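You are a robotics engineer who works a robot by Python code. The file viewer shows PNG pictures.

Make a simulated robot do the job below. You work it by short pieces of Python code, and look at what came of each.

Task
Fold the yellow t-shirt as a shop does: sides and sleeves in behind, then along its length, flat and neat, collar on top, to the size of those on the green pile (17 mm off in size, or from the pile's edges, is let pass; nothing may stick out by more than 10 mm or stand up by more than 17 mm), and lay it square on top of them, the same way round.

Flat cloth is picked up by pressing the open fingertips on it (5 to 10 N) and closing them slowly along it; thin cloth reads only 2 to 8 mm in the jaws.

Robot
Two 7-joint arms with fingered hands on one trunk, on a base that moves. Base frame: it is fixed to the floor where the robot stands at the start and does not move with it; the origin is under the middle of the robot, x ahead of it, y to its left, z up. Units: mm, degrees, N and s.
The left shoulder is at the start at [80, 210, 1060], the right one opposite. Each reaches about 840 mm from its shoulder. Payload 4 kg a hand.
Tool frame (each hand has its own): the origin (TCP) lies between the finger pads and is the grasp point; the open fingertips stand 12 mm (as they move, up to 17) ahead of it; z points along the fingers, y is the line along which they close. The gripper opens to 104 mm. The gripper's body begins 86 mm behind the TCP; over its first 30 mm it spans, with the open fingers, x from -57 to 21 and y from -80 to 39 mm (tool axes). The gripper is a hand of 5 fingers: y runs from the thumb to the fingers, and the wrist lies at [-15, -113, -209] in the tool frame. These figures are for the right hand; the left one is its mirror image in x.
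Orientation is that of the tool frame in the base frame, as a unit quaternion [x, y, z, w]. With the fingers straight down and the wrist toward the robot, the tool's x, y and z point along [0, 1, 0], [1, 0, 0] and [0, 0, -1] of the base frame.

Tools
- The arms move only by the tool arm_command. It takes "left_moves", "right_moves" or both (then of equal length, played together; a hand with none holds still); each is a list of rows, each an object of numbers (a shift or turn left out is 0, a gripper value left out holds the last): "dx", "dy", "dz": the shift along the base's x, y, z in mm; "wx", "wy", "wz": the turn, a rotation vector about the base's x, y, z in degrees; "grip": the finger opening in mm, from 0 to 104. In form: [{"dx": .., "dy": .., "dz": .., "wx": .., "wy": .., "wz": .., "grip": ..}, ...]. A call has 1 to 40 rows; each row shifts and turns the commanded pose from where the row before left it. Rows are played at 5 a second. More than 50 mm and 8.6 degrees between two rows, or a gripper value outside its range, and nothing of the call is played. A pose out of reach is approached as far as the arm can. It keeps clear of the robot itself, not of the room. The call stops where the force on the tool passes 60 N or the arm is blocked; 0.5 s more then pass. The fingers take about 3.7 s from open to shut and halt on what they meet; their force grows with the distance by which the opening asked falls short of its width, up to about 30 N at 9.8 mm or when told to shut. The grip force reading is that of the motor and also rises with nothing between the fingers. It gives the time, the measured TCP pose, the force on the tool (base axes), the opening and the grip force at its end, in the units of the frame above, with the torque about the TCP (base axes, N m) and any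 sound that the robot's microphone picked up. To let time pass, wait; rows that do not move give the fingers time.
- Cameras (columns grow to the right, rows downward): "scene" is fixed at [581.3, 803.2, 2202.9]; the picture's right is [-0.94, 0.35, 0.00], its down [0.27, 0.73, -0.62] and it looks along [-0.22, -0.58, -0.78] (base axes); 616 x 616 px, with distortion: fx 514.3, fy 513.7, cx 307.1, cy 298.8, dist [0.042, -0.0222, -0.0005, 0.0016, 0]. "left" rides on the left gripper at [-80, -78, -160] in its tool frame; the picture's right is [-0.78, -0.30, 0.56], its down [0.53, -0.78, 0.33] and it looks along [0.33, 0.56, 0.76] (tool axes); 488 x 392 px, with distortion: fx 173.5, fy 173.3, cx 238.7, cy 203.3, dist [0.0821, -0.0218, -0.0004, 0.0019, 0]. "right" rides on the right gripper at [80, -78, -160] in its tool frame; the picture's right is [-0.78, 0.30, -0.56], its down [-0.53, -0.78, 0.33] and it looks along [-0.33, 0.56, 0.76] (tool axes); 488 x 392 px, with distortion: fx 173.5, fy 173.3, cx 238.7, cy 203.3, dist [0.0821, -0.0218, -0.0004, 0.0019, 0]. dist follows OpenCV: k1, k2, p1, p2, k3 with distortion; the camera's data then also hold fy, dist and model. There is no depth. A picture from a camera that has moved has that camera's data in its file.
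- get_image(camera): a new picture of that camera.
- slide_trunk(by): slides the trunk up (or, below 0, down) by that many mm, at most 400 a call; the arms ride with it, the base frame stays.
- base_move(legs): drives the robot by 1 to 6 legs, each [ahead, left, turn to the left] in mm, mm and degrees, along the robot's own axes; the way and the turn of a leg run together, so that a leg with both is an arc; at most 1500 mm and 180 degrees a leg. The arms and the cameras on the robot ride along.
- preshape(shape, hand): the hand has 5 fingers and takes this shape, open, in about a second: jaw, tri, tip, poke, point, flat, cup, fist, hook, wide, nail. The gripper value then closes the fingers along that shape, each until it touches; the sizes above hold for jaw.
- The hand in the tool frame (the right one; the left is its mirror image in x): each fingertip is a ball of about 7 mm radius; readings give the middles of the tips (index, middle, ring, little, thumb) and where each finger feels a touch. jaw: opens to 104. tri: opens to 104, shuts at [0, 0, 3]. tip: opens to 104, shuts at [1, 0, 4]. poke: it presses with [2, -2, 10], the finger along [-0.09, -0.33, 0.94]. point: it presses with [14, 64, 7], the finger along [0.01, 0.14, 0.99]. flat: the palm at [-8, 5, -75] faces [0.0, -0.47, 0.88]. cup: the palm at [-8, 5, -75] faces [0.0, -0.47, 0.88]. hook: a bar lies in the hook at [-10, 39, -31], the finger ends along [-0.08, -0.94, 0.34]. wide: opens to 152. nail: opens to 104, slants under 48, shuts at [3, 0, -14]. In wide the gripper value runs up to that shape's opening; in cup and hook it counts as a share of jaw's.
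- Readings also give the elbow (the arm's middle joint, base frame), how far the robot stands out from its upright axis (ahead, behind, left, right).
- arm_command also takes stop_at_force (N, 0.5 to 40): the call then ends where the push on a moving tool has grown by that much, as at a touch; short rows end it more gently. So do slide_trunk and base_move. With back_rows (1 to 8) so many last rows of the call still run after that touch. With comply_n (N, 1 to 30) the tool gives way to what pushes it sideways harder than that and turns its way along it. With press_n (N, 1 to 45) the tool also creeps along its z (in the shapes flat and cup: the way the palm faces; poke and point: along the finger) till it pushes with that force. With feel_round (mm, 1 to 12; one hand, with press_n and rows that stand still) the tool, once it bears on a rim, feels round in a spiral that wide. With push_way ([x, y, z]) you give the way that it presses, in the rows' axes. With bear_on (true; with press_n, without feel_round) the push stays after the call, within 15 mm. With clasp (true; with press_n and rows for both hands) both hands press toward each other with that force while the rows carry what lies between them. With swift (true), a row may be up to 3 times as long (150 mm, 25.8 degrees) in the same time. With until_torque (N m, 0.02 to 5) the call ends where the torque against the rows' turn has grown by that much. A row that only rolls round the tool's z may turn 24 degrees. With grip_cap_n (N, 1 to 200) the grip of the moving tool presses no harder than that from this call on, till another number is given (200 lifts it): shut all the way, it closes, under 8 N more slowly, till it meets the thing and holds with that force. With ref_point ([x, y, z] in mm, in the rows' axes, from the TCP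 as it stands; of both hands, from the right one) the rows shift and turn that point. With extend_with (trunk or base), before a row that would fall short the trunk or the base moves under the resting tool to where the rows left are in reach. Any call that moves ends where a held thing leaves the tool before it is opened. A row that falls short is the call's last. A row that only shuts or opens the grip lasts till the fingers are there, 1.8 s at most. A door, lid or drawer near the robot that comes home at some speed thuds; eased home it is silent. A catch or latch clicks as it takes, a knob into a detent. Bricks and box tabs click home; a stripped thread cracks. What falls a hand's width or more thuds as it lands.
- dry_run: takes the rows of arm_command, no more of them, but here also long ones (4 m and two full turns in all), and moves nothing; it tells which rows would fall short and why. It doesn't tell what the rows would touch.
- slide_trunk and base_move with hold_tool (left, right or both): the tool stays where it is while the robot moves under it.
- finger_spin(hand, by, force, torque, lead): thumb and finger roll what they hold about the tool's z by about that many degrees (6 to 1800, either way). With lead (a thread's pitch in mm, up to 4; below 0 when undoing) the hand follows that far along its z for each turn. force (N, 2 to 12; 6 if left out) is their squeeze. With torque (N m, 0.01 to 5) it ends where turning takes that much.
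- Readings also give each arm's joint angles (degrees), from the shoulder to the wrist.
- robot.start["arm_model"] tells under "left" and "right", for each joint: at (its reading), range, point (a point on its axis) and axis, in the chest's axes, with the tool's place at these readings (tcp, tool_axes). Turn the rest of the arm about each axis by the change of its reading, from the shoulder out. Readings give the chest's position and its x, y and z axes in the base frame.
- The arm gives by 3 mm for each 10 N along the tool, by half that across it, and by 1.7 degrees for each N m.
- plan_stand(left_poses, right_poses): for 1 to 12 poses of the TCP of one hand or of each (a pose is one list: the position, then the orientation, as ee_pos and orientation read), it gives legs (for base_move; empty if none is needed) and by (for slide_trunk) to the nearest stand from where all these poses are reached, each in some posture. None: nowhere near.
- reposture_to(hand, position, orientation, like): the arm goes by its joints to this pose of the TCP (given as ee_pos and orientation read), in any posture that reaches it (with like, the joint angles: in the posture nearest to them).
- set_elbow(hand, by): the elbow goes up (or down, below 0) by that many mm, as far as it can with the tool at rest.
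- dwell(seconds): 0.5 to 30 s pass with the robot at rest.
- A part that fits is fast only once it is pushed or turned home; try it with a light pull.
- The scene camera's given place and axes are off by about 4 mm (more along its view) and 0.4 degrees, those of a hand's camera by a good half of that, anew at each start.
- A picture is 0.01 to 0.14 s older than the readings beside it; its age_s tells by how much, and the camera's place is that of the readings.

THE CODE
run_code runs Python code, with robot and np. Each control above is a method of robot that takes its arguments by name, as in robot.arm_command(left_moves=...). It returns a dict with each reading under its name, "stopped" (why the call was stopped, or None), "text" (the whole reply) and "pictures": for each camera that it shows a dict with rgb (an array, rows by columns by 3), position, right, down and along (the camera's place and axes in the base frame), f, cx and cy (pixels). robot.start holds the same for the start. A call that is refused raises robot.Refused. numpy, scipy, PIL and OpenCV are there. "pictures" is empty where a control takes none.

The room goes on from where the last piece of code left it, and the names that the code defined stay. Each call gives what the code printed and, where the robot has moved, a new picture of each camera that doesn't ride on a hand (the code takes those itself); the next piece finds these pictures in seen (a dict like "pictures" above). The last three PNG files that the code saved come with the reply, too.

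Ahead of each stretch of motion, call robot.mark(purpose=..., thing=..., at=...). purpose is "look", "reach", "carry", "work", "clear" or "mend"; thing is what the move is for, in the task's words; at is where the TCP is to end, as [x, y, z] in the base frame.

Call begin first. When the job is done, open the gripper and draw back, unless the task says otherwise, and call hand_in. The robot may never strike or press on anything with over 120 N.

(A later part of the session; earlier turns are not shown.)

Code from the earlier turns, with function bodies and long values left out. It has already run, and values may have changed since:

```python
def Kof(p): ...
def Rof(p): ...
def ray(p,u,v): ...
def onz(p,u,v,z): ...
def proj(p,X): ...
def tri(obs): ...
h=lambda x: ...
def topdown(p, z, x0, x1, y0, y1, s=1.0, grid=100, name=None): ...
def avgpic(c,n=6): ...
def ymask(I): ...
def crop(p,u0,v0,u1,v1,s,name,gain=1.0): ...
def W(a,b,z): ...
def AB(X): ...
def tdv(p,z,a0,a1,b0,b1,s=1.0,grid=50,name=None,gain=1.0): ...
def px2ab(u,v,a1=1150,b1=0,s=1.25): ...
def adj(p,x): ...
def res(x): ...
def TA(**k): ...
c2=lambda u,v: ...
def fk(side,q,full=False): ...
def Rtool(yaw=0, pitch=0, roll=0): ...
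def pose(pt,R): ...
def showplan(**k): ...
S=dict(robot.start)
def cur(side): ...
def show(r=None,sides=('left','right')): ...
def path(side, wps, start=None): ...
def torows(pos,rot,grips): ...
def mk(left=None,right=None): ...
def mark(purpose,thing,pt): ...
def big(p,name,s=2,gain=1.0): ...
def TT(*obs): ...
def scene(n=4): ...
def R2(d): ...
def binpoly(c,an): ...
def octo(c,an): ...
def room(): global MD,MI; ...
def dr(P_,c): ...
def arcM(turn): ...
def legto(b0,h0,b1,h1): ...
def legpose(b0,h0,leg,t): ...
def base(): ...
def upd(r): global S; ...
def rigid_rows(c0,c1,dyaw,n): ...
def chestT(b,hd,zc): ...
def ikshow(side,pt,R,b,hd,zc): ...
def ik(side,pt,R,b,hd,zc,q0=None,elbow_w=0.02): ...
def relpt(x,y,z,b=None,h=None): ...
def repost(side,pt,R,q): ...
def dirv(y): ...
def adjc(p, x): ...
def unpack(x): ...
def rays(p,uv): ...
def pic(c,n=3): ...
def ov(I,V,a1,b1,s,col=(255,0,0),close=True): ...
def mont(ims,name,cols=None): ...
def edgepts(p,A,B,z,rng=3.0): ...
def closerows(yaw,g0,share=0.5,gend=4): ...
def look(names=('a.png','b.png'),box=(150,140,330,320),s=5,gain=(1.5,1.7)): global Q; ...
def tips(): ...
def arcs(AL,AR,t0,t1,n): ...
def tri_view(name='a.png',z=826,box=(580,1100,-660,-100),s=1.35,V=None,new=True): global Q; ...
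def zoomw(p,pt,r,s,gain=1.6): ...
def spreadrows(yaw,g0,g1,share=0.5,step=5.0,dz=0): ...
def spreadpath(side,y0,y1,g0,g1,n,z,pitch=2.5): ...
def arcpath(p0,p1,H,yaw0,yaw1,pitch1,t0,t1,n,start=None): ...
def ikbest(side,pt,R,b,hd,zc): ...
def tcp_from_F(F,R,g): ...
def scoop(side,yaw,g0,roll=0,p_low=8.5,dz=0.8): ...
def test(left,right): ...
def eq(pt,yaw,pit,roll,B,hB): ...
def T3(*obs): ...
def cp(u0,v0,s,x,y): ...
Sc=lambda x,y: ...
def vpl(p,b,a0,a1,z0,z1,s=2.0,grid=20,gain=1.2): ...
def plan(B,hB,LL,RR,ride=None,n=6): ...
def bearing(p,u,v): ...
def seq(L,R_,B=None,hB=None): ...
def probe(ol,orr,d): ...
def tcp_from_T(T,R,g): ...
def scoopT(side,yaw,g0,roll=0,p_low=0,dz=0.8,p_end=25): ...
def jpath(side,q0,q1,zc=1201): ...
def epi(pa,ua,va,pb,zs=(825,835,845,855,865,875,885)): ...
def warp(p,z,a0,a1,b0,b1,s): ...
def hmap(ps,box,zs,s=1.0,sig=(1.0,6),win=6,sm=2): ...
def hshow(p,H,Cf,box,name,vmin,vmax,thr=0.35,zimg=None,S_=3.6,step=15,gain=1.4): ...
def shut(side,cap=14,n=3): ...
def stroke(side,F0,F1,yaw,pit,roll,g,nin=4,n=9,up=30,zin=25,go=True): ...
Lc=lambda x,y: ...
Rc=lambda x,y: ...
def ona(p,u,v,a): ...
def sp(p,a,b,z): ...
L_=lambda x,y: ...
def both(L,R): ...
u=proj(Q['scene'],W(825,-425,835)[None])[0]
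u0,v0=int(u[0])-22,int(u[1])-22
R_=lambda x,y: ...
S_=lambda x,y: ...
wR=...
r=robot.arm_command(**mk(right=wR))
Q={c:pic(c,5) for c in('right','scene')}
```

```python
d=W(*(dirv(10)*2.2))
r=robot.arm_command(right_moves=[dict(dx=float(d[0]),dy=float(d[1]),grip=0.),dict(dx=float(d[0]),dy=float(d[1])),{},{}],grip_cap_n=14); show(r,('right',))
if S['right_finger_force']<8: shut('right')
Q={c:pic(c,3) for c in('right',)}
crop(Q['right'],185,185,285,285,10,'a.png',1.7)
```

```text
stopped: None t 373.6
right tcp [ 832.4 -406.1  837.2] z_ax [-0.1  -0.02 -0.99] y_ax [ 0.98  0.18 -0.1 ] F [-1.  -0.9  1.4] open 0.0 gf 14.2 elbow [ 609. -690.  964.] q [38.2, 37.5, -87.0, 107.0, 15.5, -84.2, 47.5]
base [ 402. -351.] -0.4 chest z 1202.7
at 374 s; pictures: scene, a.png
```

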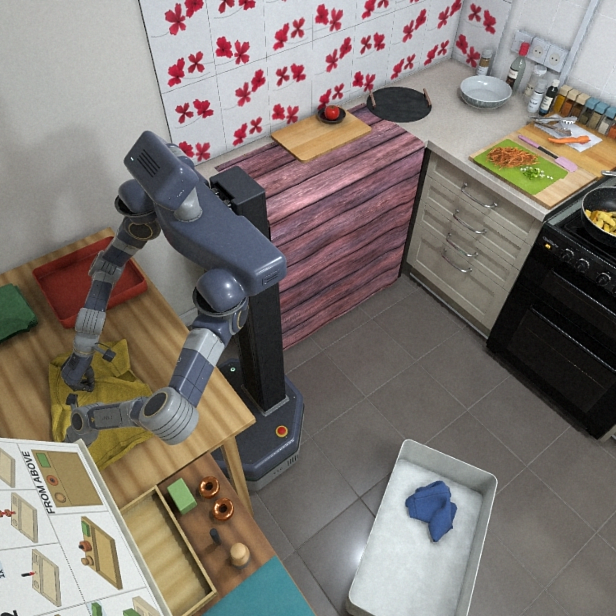

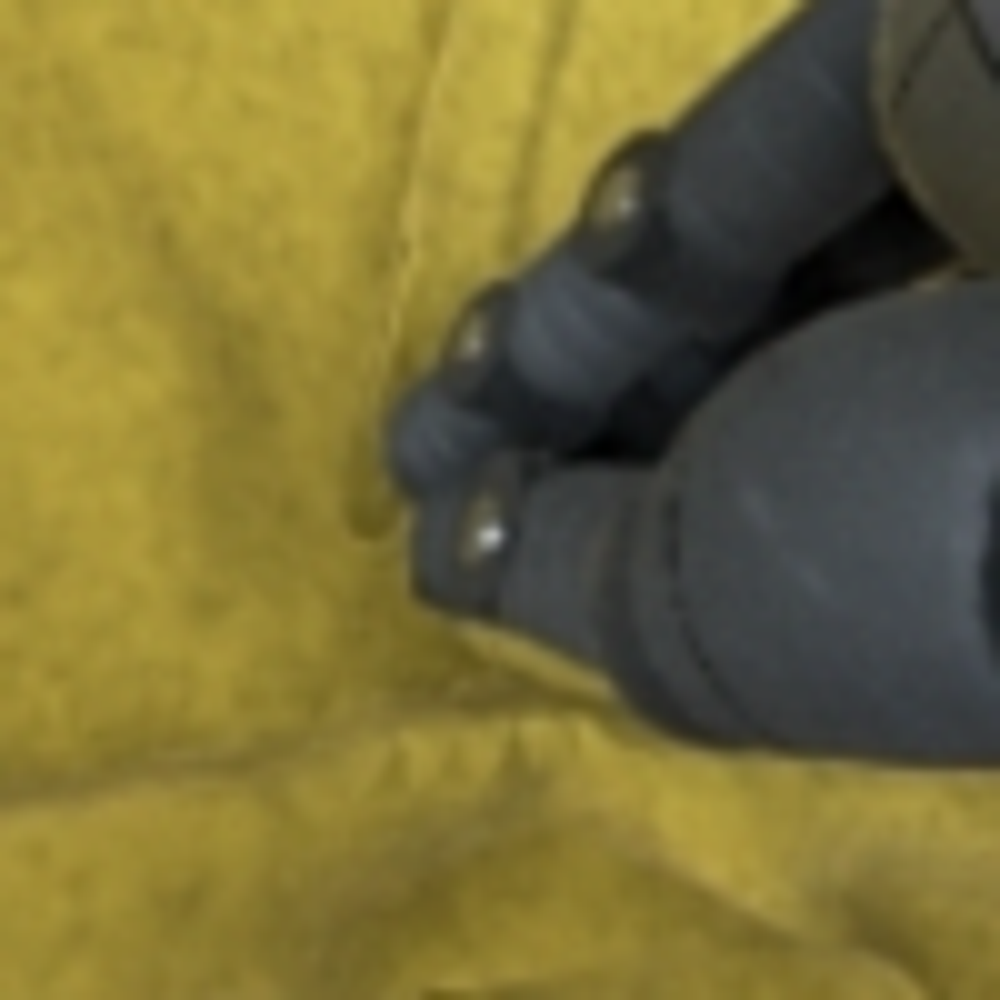

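```python
wR=[(2,(832,-410,860),Rtool(14,-2,0),None),(6,(838,-492,880),Rtool(42,14,0),36)]
mark('mend','yellow t-shirt',wR[-1][1])
r=robot.arm_command(**mk(right=wR)); show(r,('right',))
Q={c:pic(c,5) for c in('right','scene')}
big(Q['right'],'a.png',2,1.5)
box=(740,980,-600,-360)
mont([tdv(Q['right'],835,*box,3.5,gain=1.6),tdv(Q['scene'],835,*box,3.5,gain=1.3)],'b.png',2)
crop(Q['right'],160,150,310,320,6,'c.png',1.7)
```

```text
right_moves 8 max step 21.3 5.4
stopped: None t 375.9
right tcp [ 838.6 -492.7  879.2] z_ax [ 0.18  0.17 -0.97] y_ax [0.72 0.65 0.24] F [-0.4 -0.8 -0.4] open 34.6 gf 0.1 elbow [ 507. -818. 1047.] q [79.1, 57.9, -107.2, 114.2, 56.7, -38.3, -3.1]
base [ 402. -351.] -0.4 chest z 1201.8
at 376 s; pictures: scene, a.png, b.png, c.png
```

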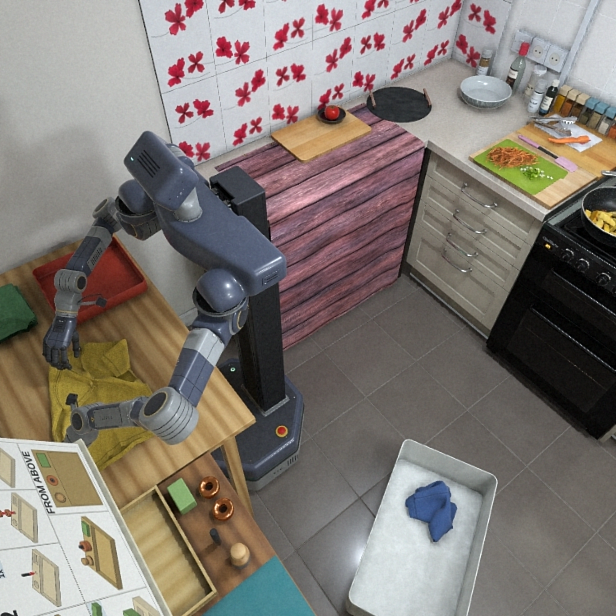

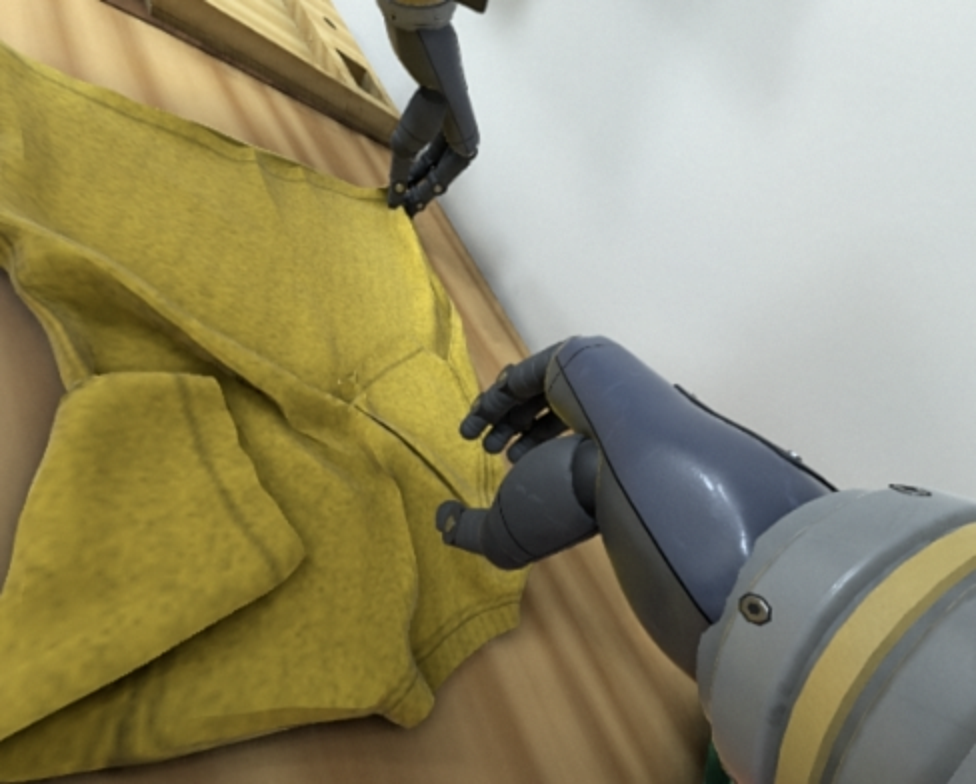

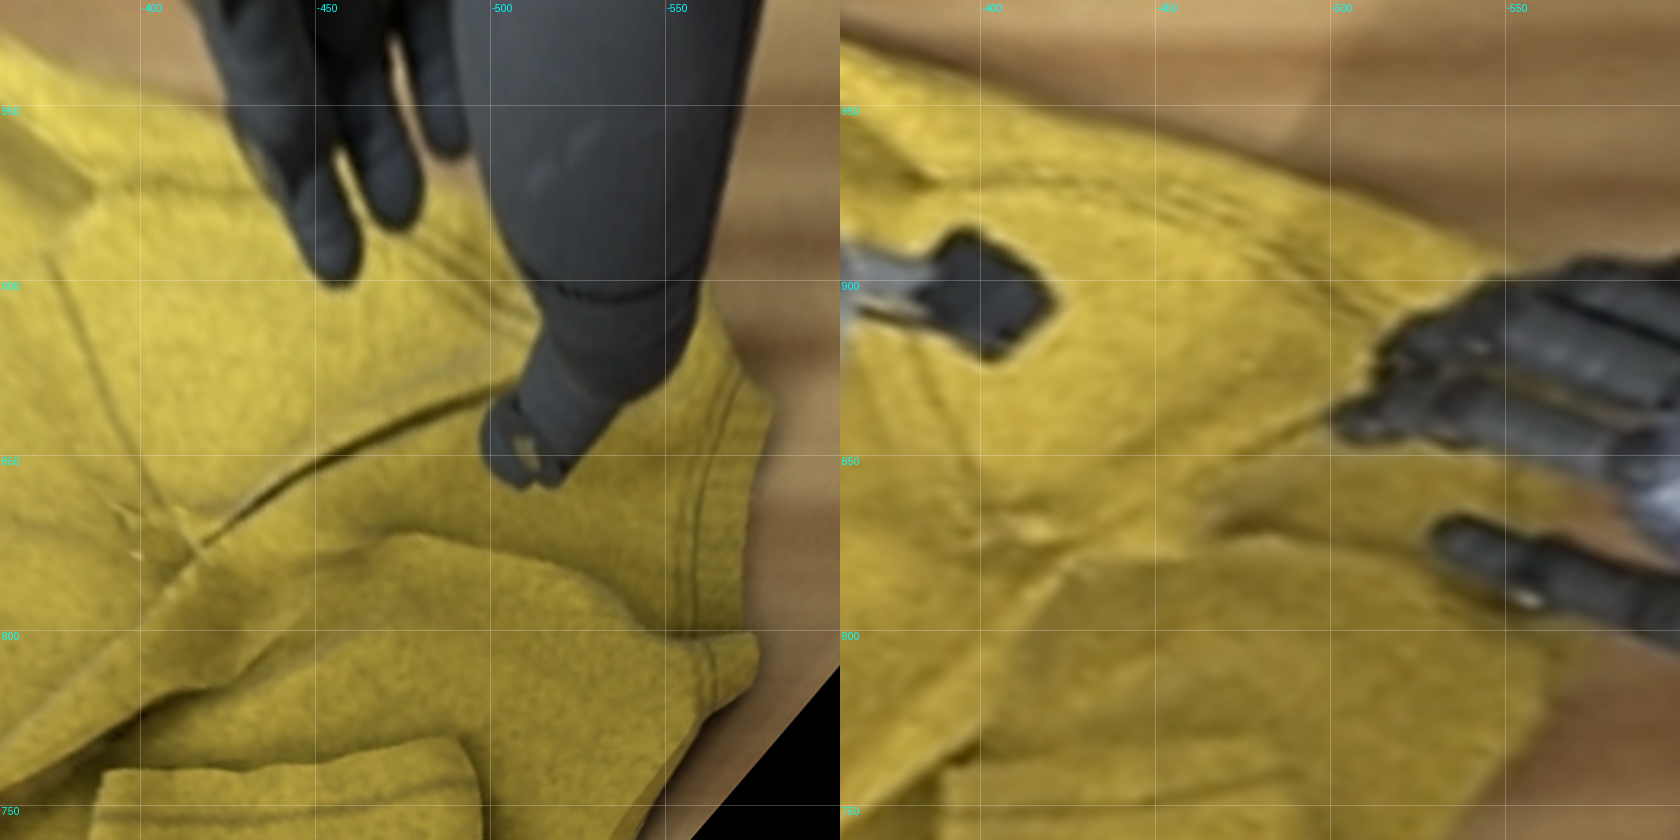

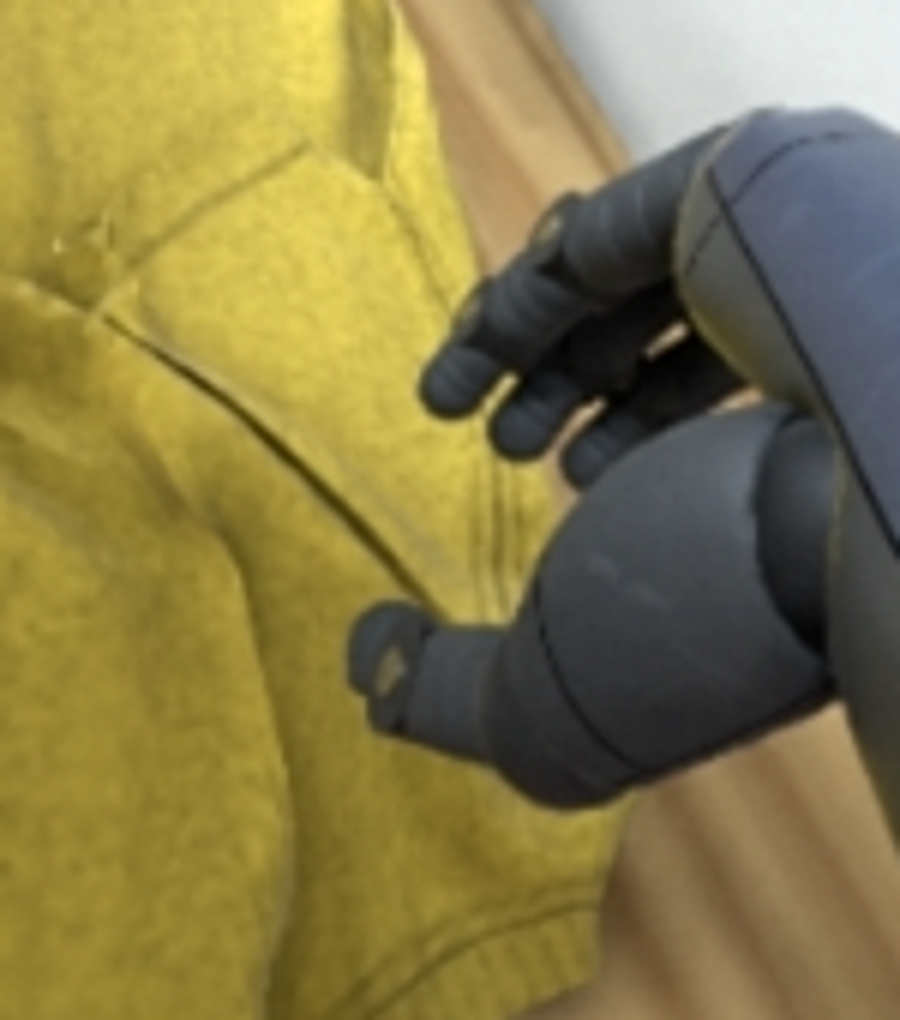

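```python
box=(660,960,-600,-330)
H,Cf=hmap([Q['right'],Q['scene']],box,np.arange(818,866,1.5),s=1.0,sig=(1.2,6),win=6,sm=2)
hshow(Q['right'],H,Cf,box,'a.png',820,855,S_=3.0,gain=1.5,step=12)
mont([tdv(Q['scene'],830,620,1020,-620,-130,2.4,gain=1.25)],'b.png',1)
```

```text
at 376 s; pictures: a.png, b.png
```

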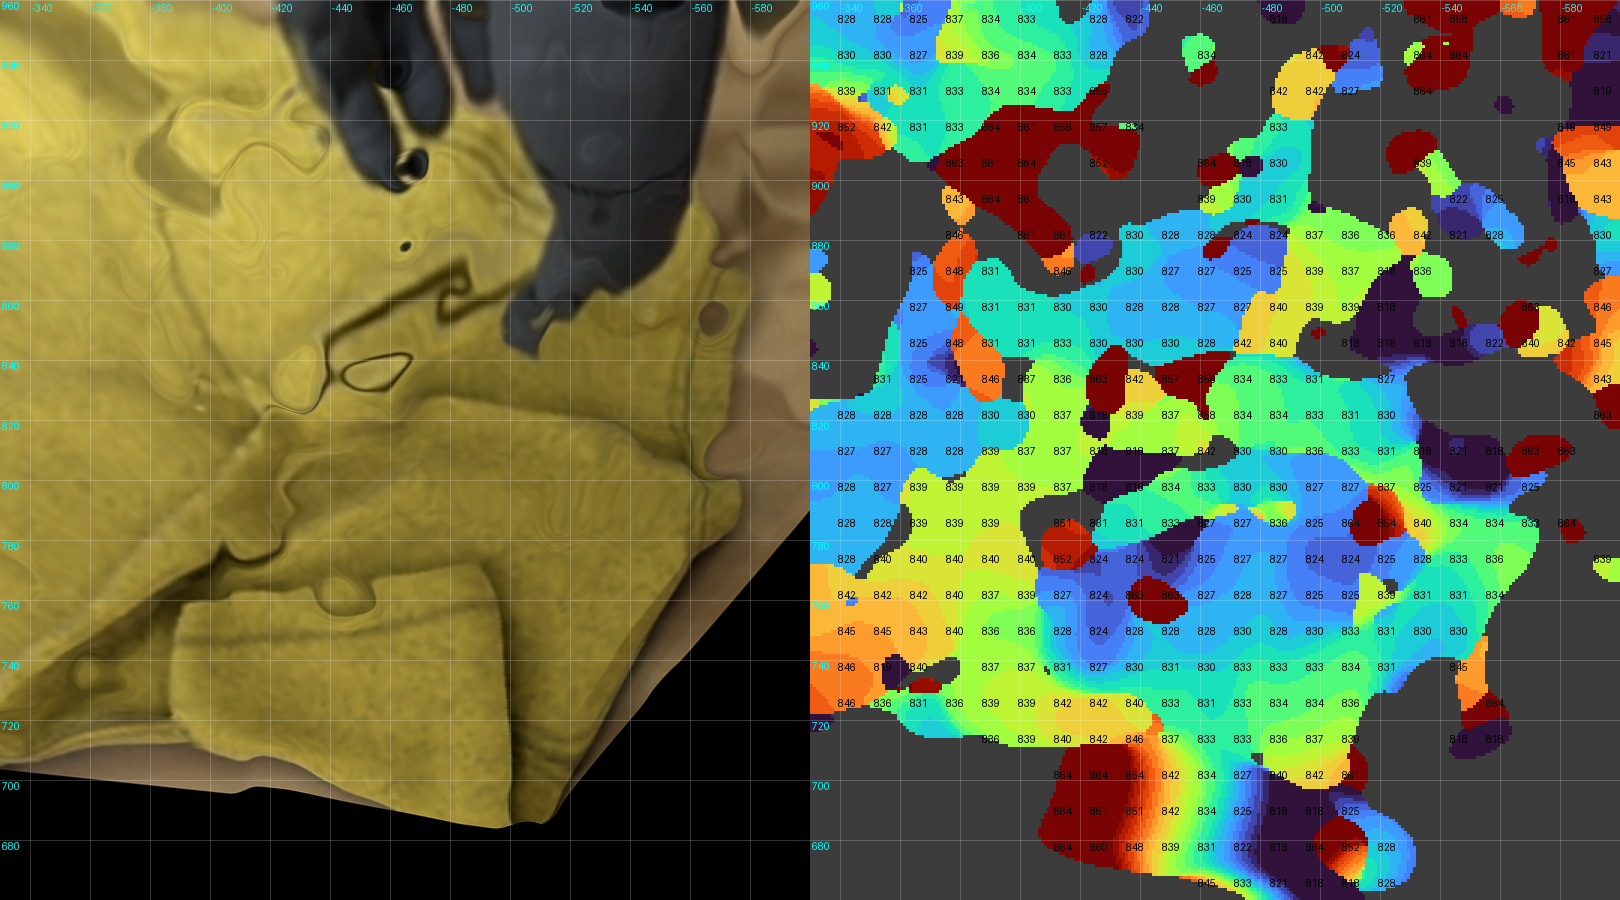

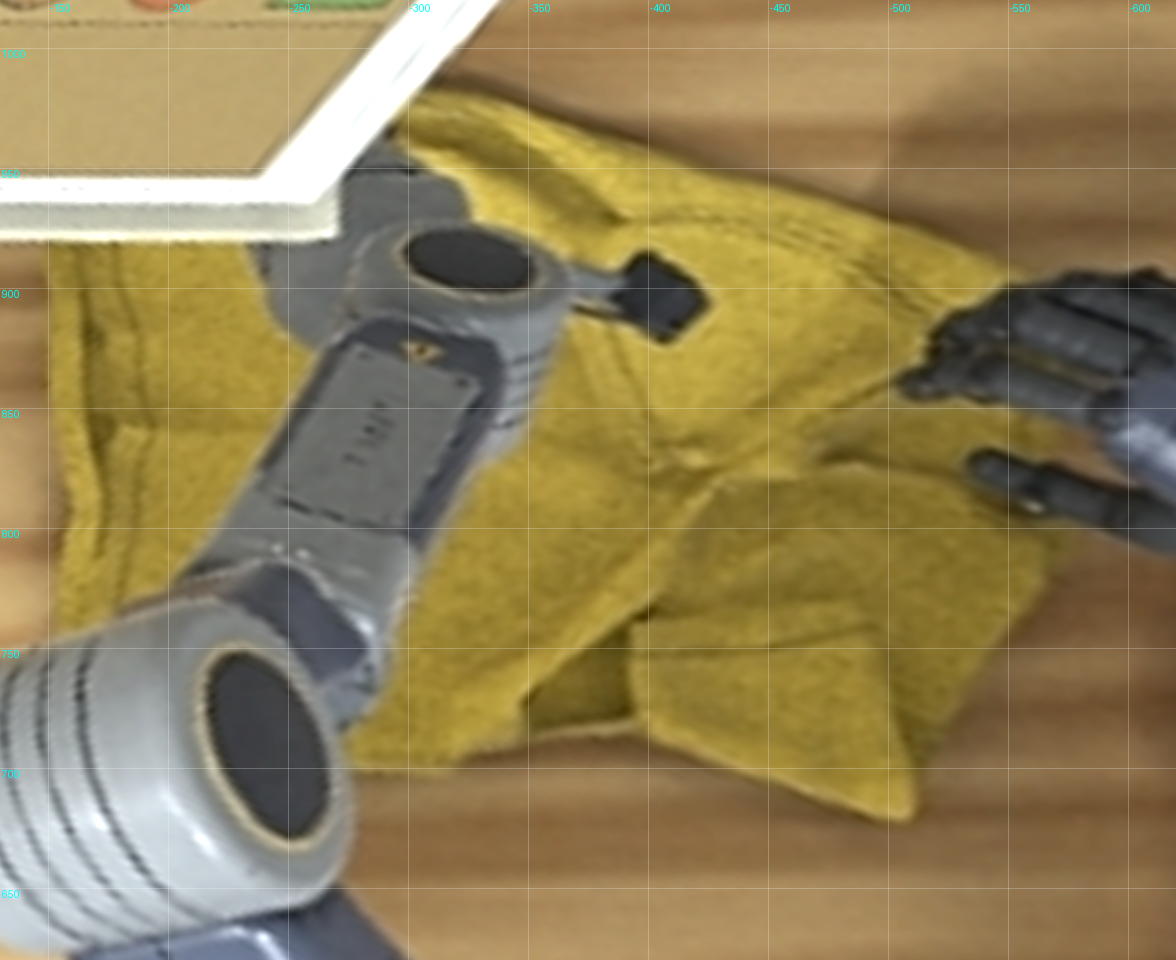

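```python
Rr=Rtool(28,22,0); n=dirv(28); E=np.array([874,-513,0.])
T0=E-13*n+[0,0,831.8]; T1=E+4*n+[0,0,831.6]
wR=[(2,tcp_from_T(T0+[0,0,16],Rr,35),Rr,None),(2,tcp_from_T(T0,Rr,35),Rr,None),(3,tcp_from_T(T1,Rr,35),Rr,None)]
for x in wR: print(x[1].round(1))
mark('mend','yellow t-shirt',wR[-1][1])
r=robot.arm_command(**mk(right=wR)); show(r,('right',))
Q={c:pic(c,5) for c in('right','scene')}
crop(Q['right'],160,170,310,330,6,'a.png',1.7)
box=(760,960,-590,-390)
mont([tdv(Q['right'],835,*box,4,gain=1.6),tdv(Q['scene'],835,*box,4,gain=1.3)],'b.png',2)
```

```text
[ 882.1 -508.7  859.1]
[ 882.1 -508.7  843.1]
[ 897.1 -500.7  842.9]
right_moves 7 max step 33.6 8.0
stopped: None t 377.6
right tcp [ 896.4 -499.4  843.2] z_ax [ 0.33  0.18 -0.93] y_ax [0.82 0.43 0.37] F [-0.7 -2.8  2.3] open 34.9 gf 0.1 elbow [ 485. -758.  975.] q [82.4, 39.8, -107.1, 104.9, 34.9, -31.8, 3.3]
base [ 402. -351.] -0.4 chest z 1201.8
at 378 s; pictures: scene, a.png, b.png
```

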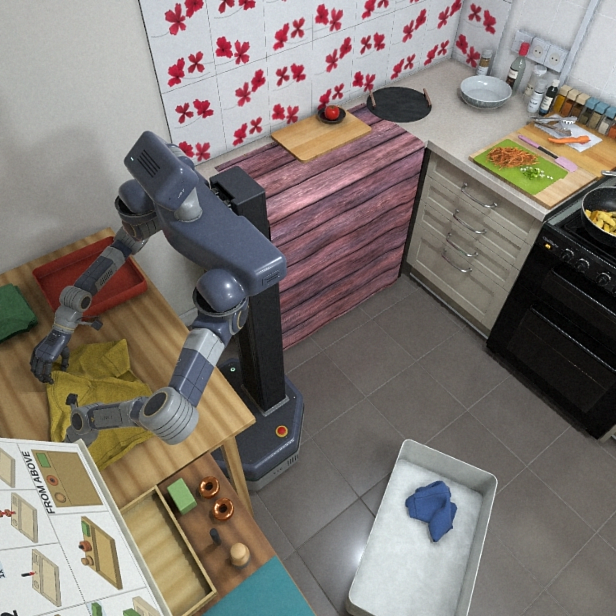

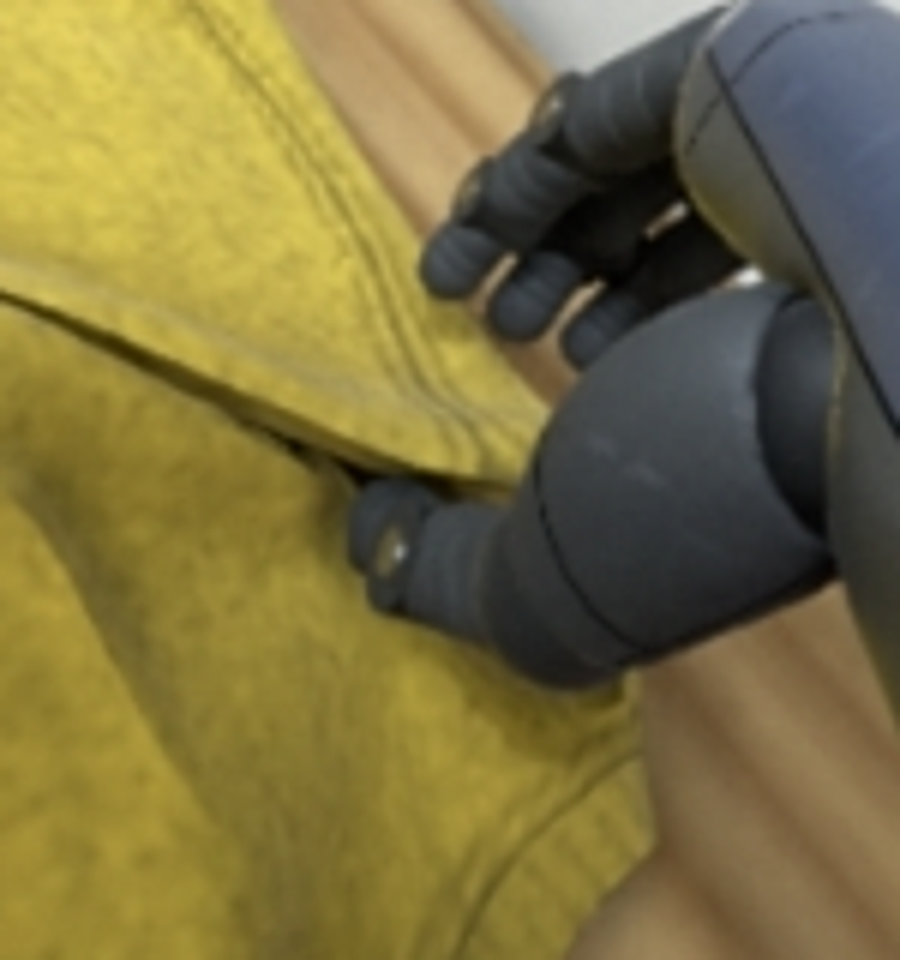

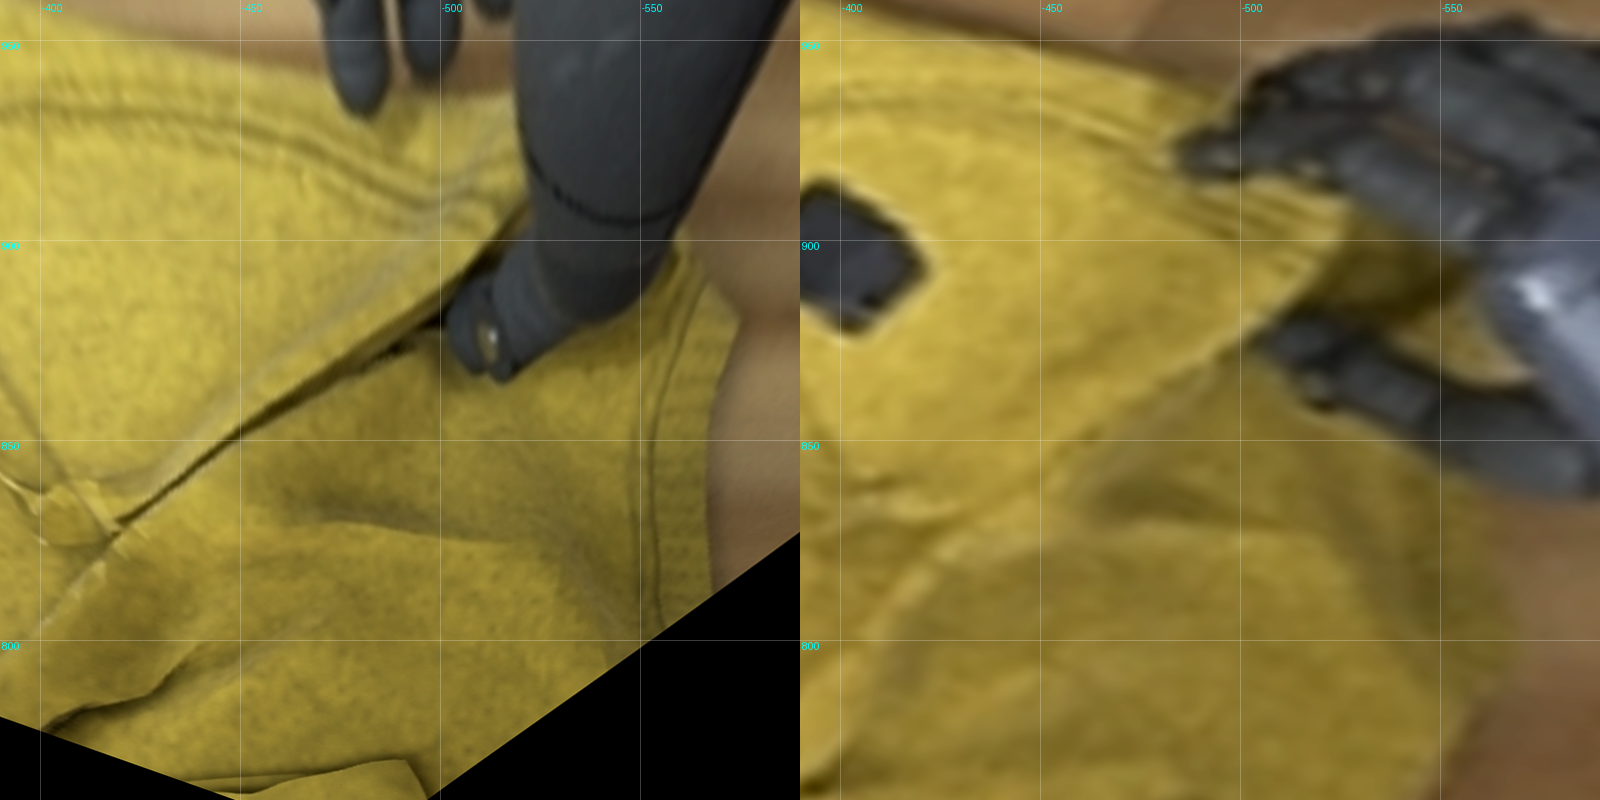

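```python
p,Rr=cur('right'); n=dirv(30); t=dirv(120)
wR=[(1,p+[0,0,2.6],None,None),(2,p+10*n+5*t+[0,0,2.6],None,None),(3,p+13*n+30*t+[0,0,2.8],None,None)]
r=robot.arm_command(**mk(right=wR)); show(r,('right',))
Q={c:pic(c,5) for c in('right','scene')}
crop(Q['right'],160,170,310,330,6,'a.png',1.7)
box=(760,960,-590,-390)
mont([tdv(Q['right'],835,*box,4,gain=1.6),tdv(Q['scene'],835,*box,4,gain=1.3)],'b.png',2)
```

```text
right_moves 6 max step 10.7 0.0
stopped: None t 379.7
right tcp [ 893.  -467.4  846.5] z_ax [ 0.33  0.18 -0.93] y_ax [0.82 0.44 0.38] F [-0.8 -2.3  0. ] open 35.3 gf 0.1 elbow [ 488. -732.  954.] q [80.4, 33.4, -106.0, 106.4, 26.9, -36.1, 6.0]
base [ 402. -351.] -0.4 chest z 1201.8
at 380 s; pictures: scene, a.png, b.png
```

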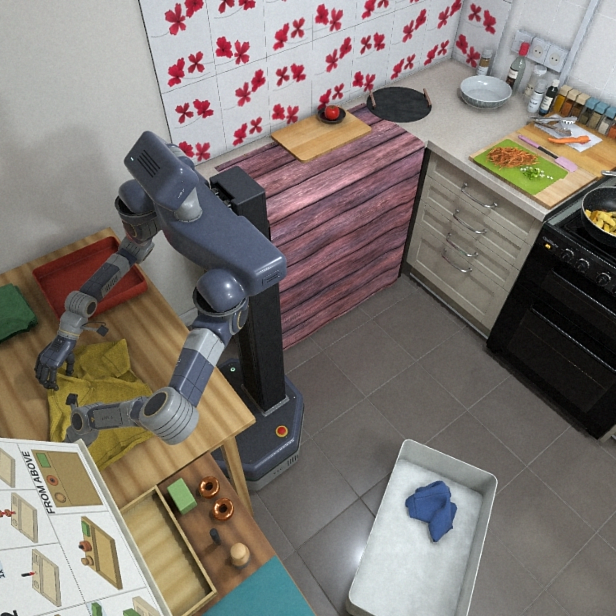

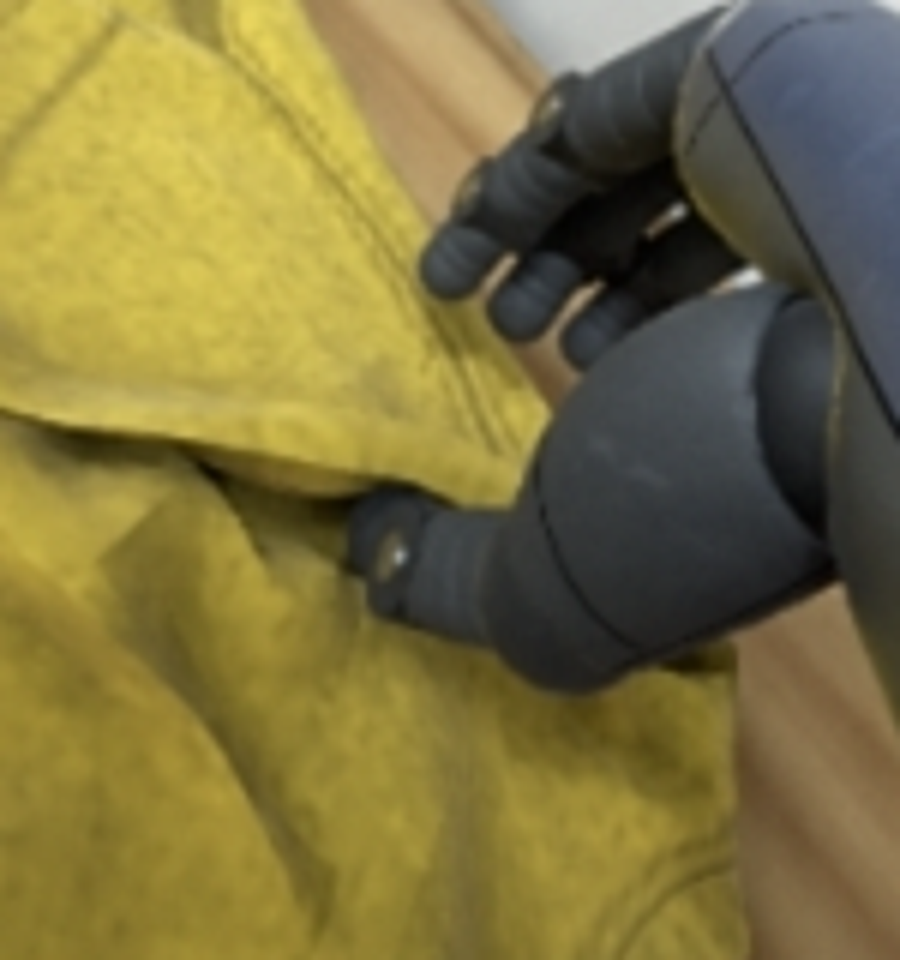

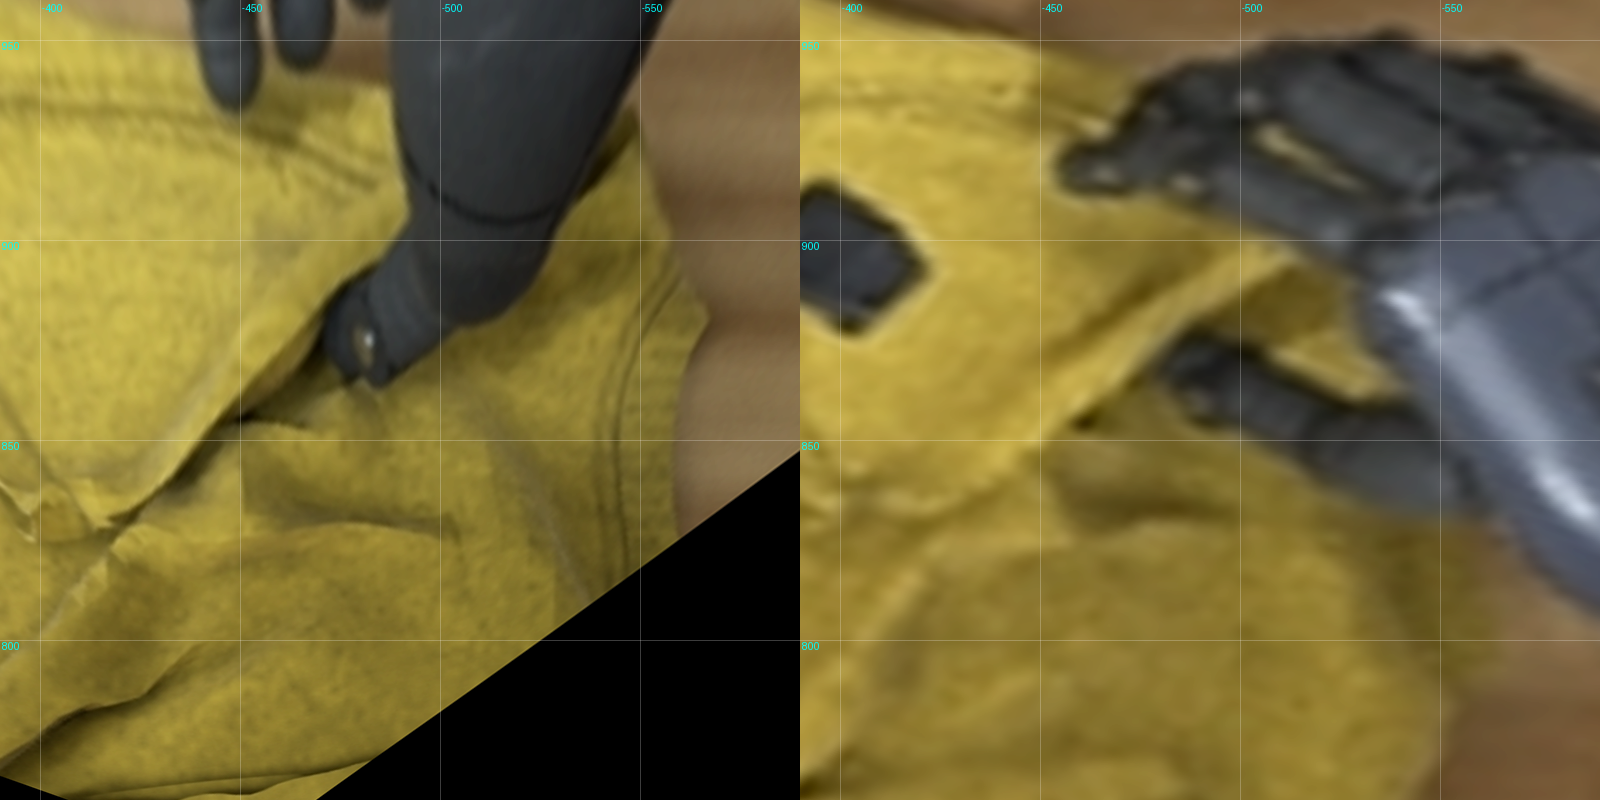

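```python
p,Rr=cur('right'); T=p+AB(Rr@np.array([0,-(35/2+7.3),2.2])); n=dirv(30)
wR=[(1,tcp_from_T(T+1.5*n+[0,0,1],Rr,26),None,26),(1,tcp_from_T(T+3*n+[0,0,2],Rr,17),None,17),(1,tcp_from_T(T+4*n+[0,0,2.5],Rr,9),None,0),(1,tcp_from_T(T+4*n+[0,0,3],Rr,4),None,None),(3,None,None,None)]
r=robot.arm_command(**mk(right=wR),grip_cap_n=14); show(r,('right',))
if S['right_finger_force']<8: shut('right')
Q={c:pic(c,3) for c in('right',)}
crop(Q['right'],160,170,310,330,6,'a.png',1.7)
```

```text
right_moves 7 max step 2.9 0.0
stopped: None t 381.6
right tcp [ 884.  -472.7  844. ] z_ax [ 0.33  0.18 -0.93] y_ax [0.82 0.44 0.38] F [ 0.6 -1.2  0. ] open 0.0 gf 7.0 elbow [ 478. -737.  958.] q [84.0, 34.3, -109.4, 107.6, 27.1, -35.0, 5.8]
base [ 402. -351.] -0.4 chest z 1201.8
stopped: None t 382.3
right tcp [ 884.  -472.7  844. ] z_ax [ 0.33  0.18 -0.93] y_ax [0.82 0.44 0.38] F [ 0.6 -1.2  0. ] open 0.0 gf 14.0 elbow [ 478. -737.  958.] q [84.0, 34.3, -109.4, 107.6, 27.1, -35.0, 5.8]
base [ 402. -351.] -0.4 chest z 1201.8
at 382 s; pictures: scene, a.png
```

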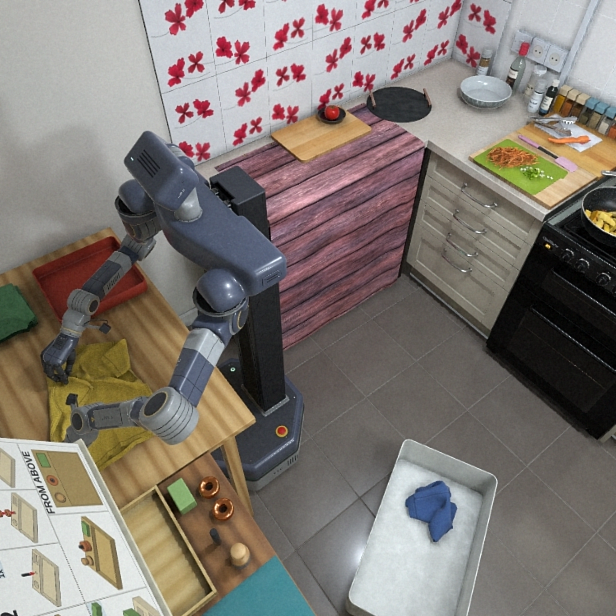

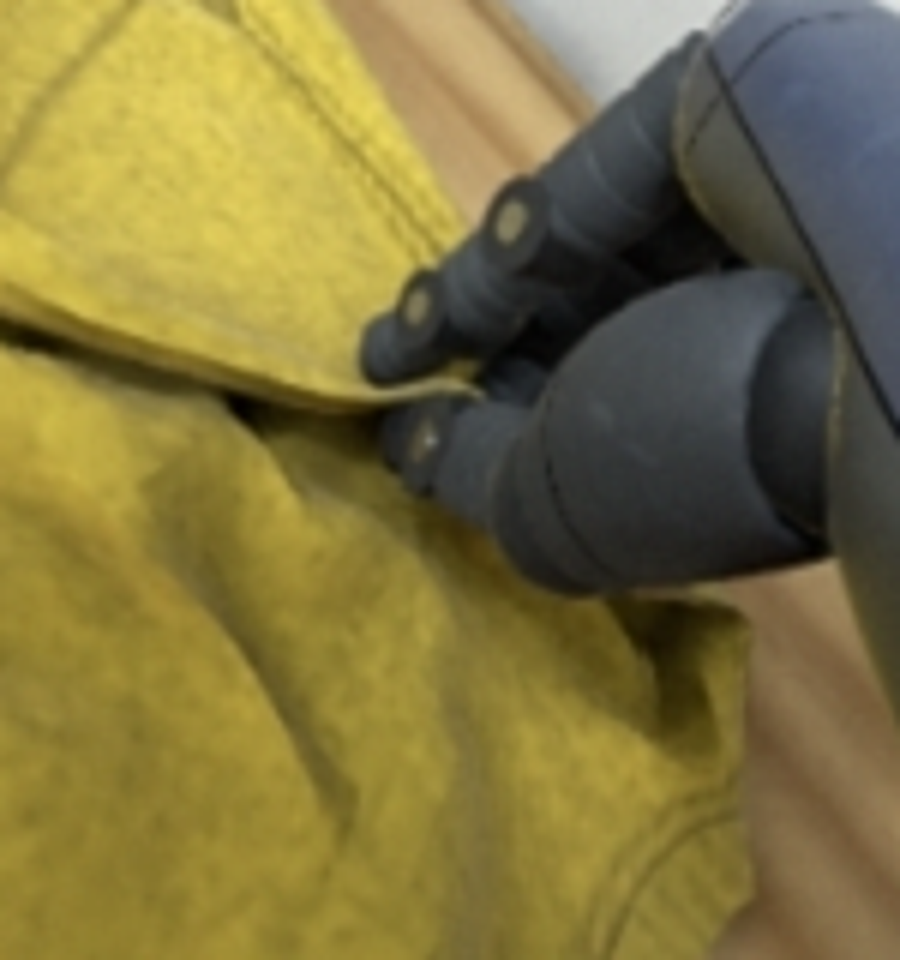

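```python
wR=[(3,(905,-485,885),Rtool(26,16,0),None),(4,(975,-508,925),Rtool(22,10,0),None),(3,(1005,-515,925),Rtool(20,10,0),None)]
wL=[(10,(988,-192,872),None,None)]
test(wL,wR)
mark('work','yellow t-shirt',wR[-1][1])
r=robot.arm_command(**mk(left=wL,right=wR)); show(r)
tri_view('a.png',z=828,box=(600,1090,-640,-100),s=1.4)
big(Q['right'],'b.png',2,1.5)
```

```text
left_moves 10 max step 3.6 0.0
right_moves 10 max step 24.4 2.1
every row is in reach

left_moves 10 max step 3.6 0.0
right_moves 10 max step 24.4 2.1
stopped: None t 385.4
left tcp [ 988.5 -192.   872.2] z_ax [ 0.02  0.   -1.  ] y_ax [ 0.99 -0.11  0.02] F [-0.4  0.5 -2.3] open 0.0 gf 14.4 elbow [ 720.   36. 1247.] q [33.6, 96.4, -123.6, 86.9, 54.2, -36.2, 75.2]
right tcp [1004.6 -514.7  925. ] z_ax [ 0.17  0.06 -0.98] y_ax [0.92 0.34 0.18] F [-0.7 -1.5  0.1] open 0.0 gf 14.7 elbow [ 634. -752. 1030.] q [46.1, 56.1, -72.9, 89.4, 43.3, -57.7, 14.9]
base [ 402. -351.] -0.4 chest z 1201.9
at 385 s; pictures: scene, a.png, b.png
```

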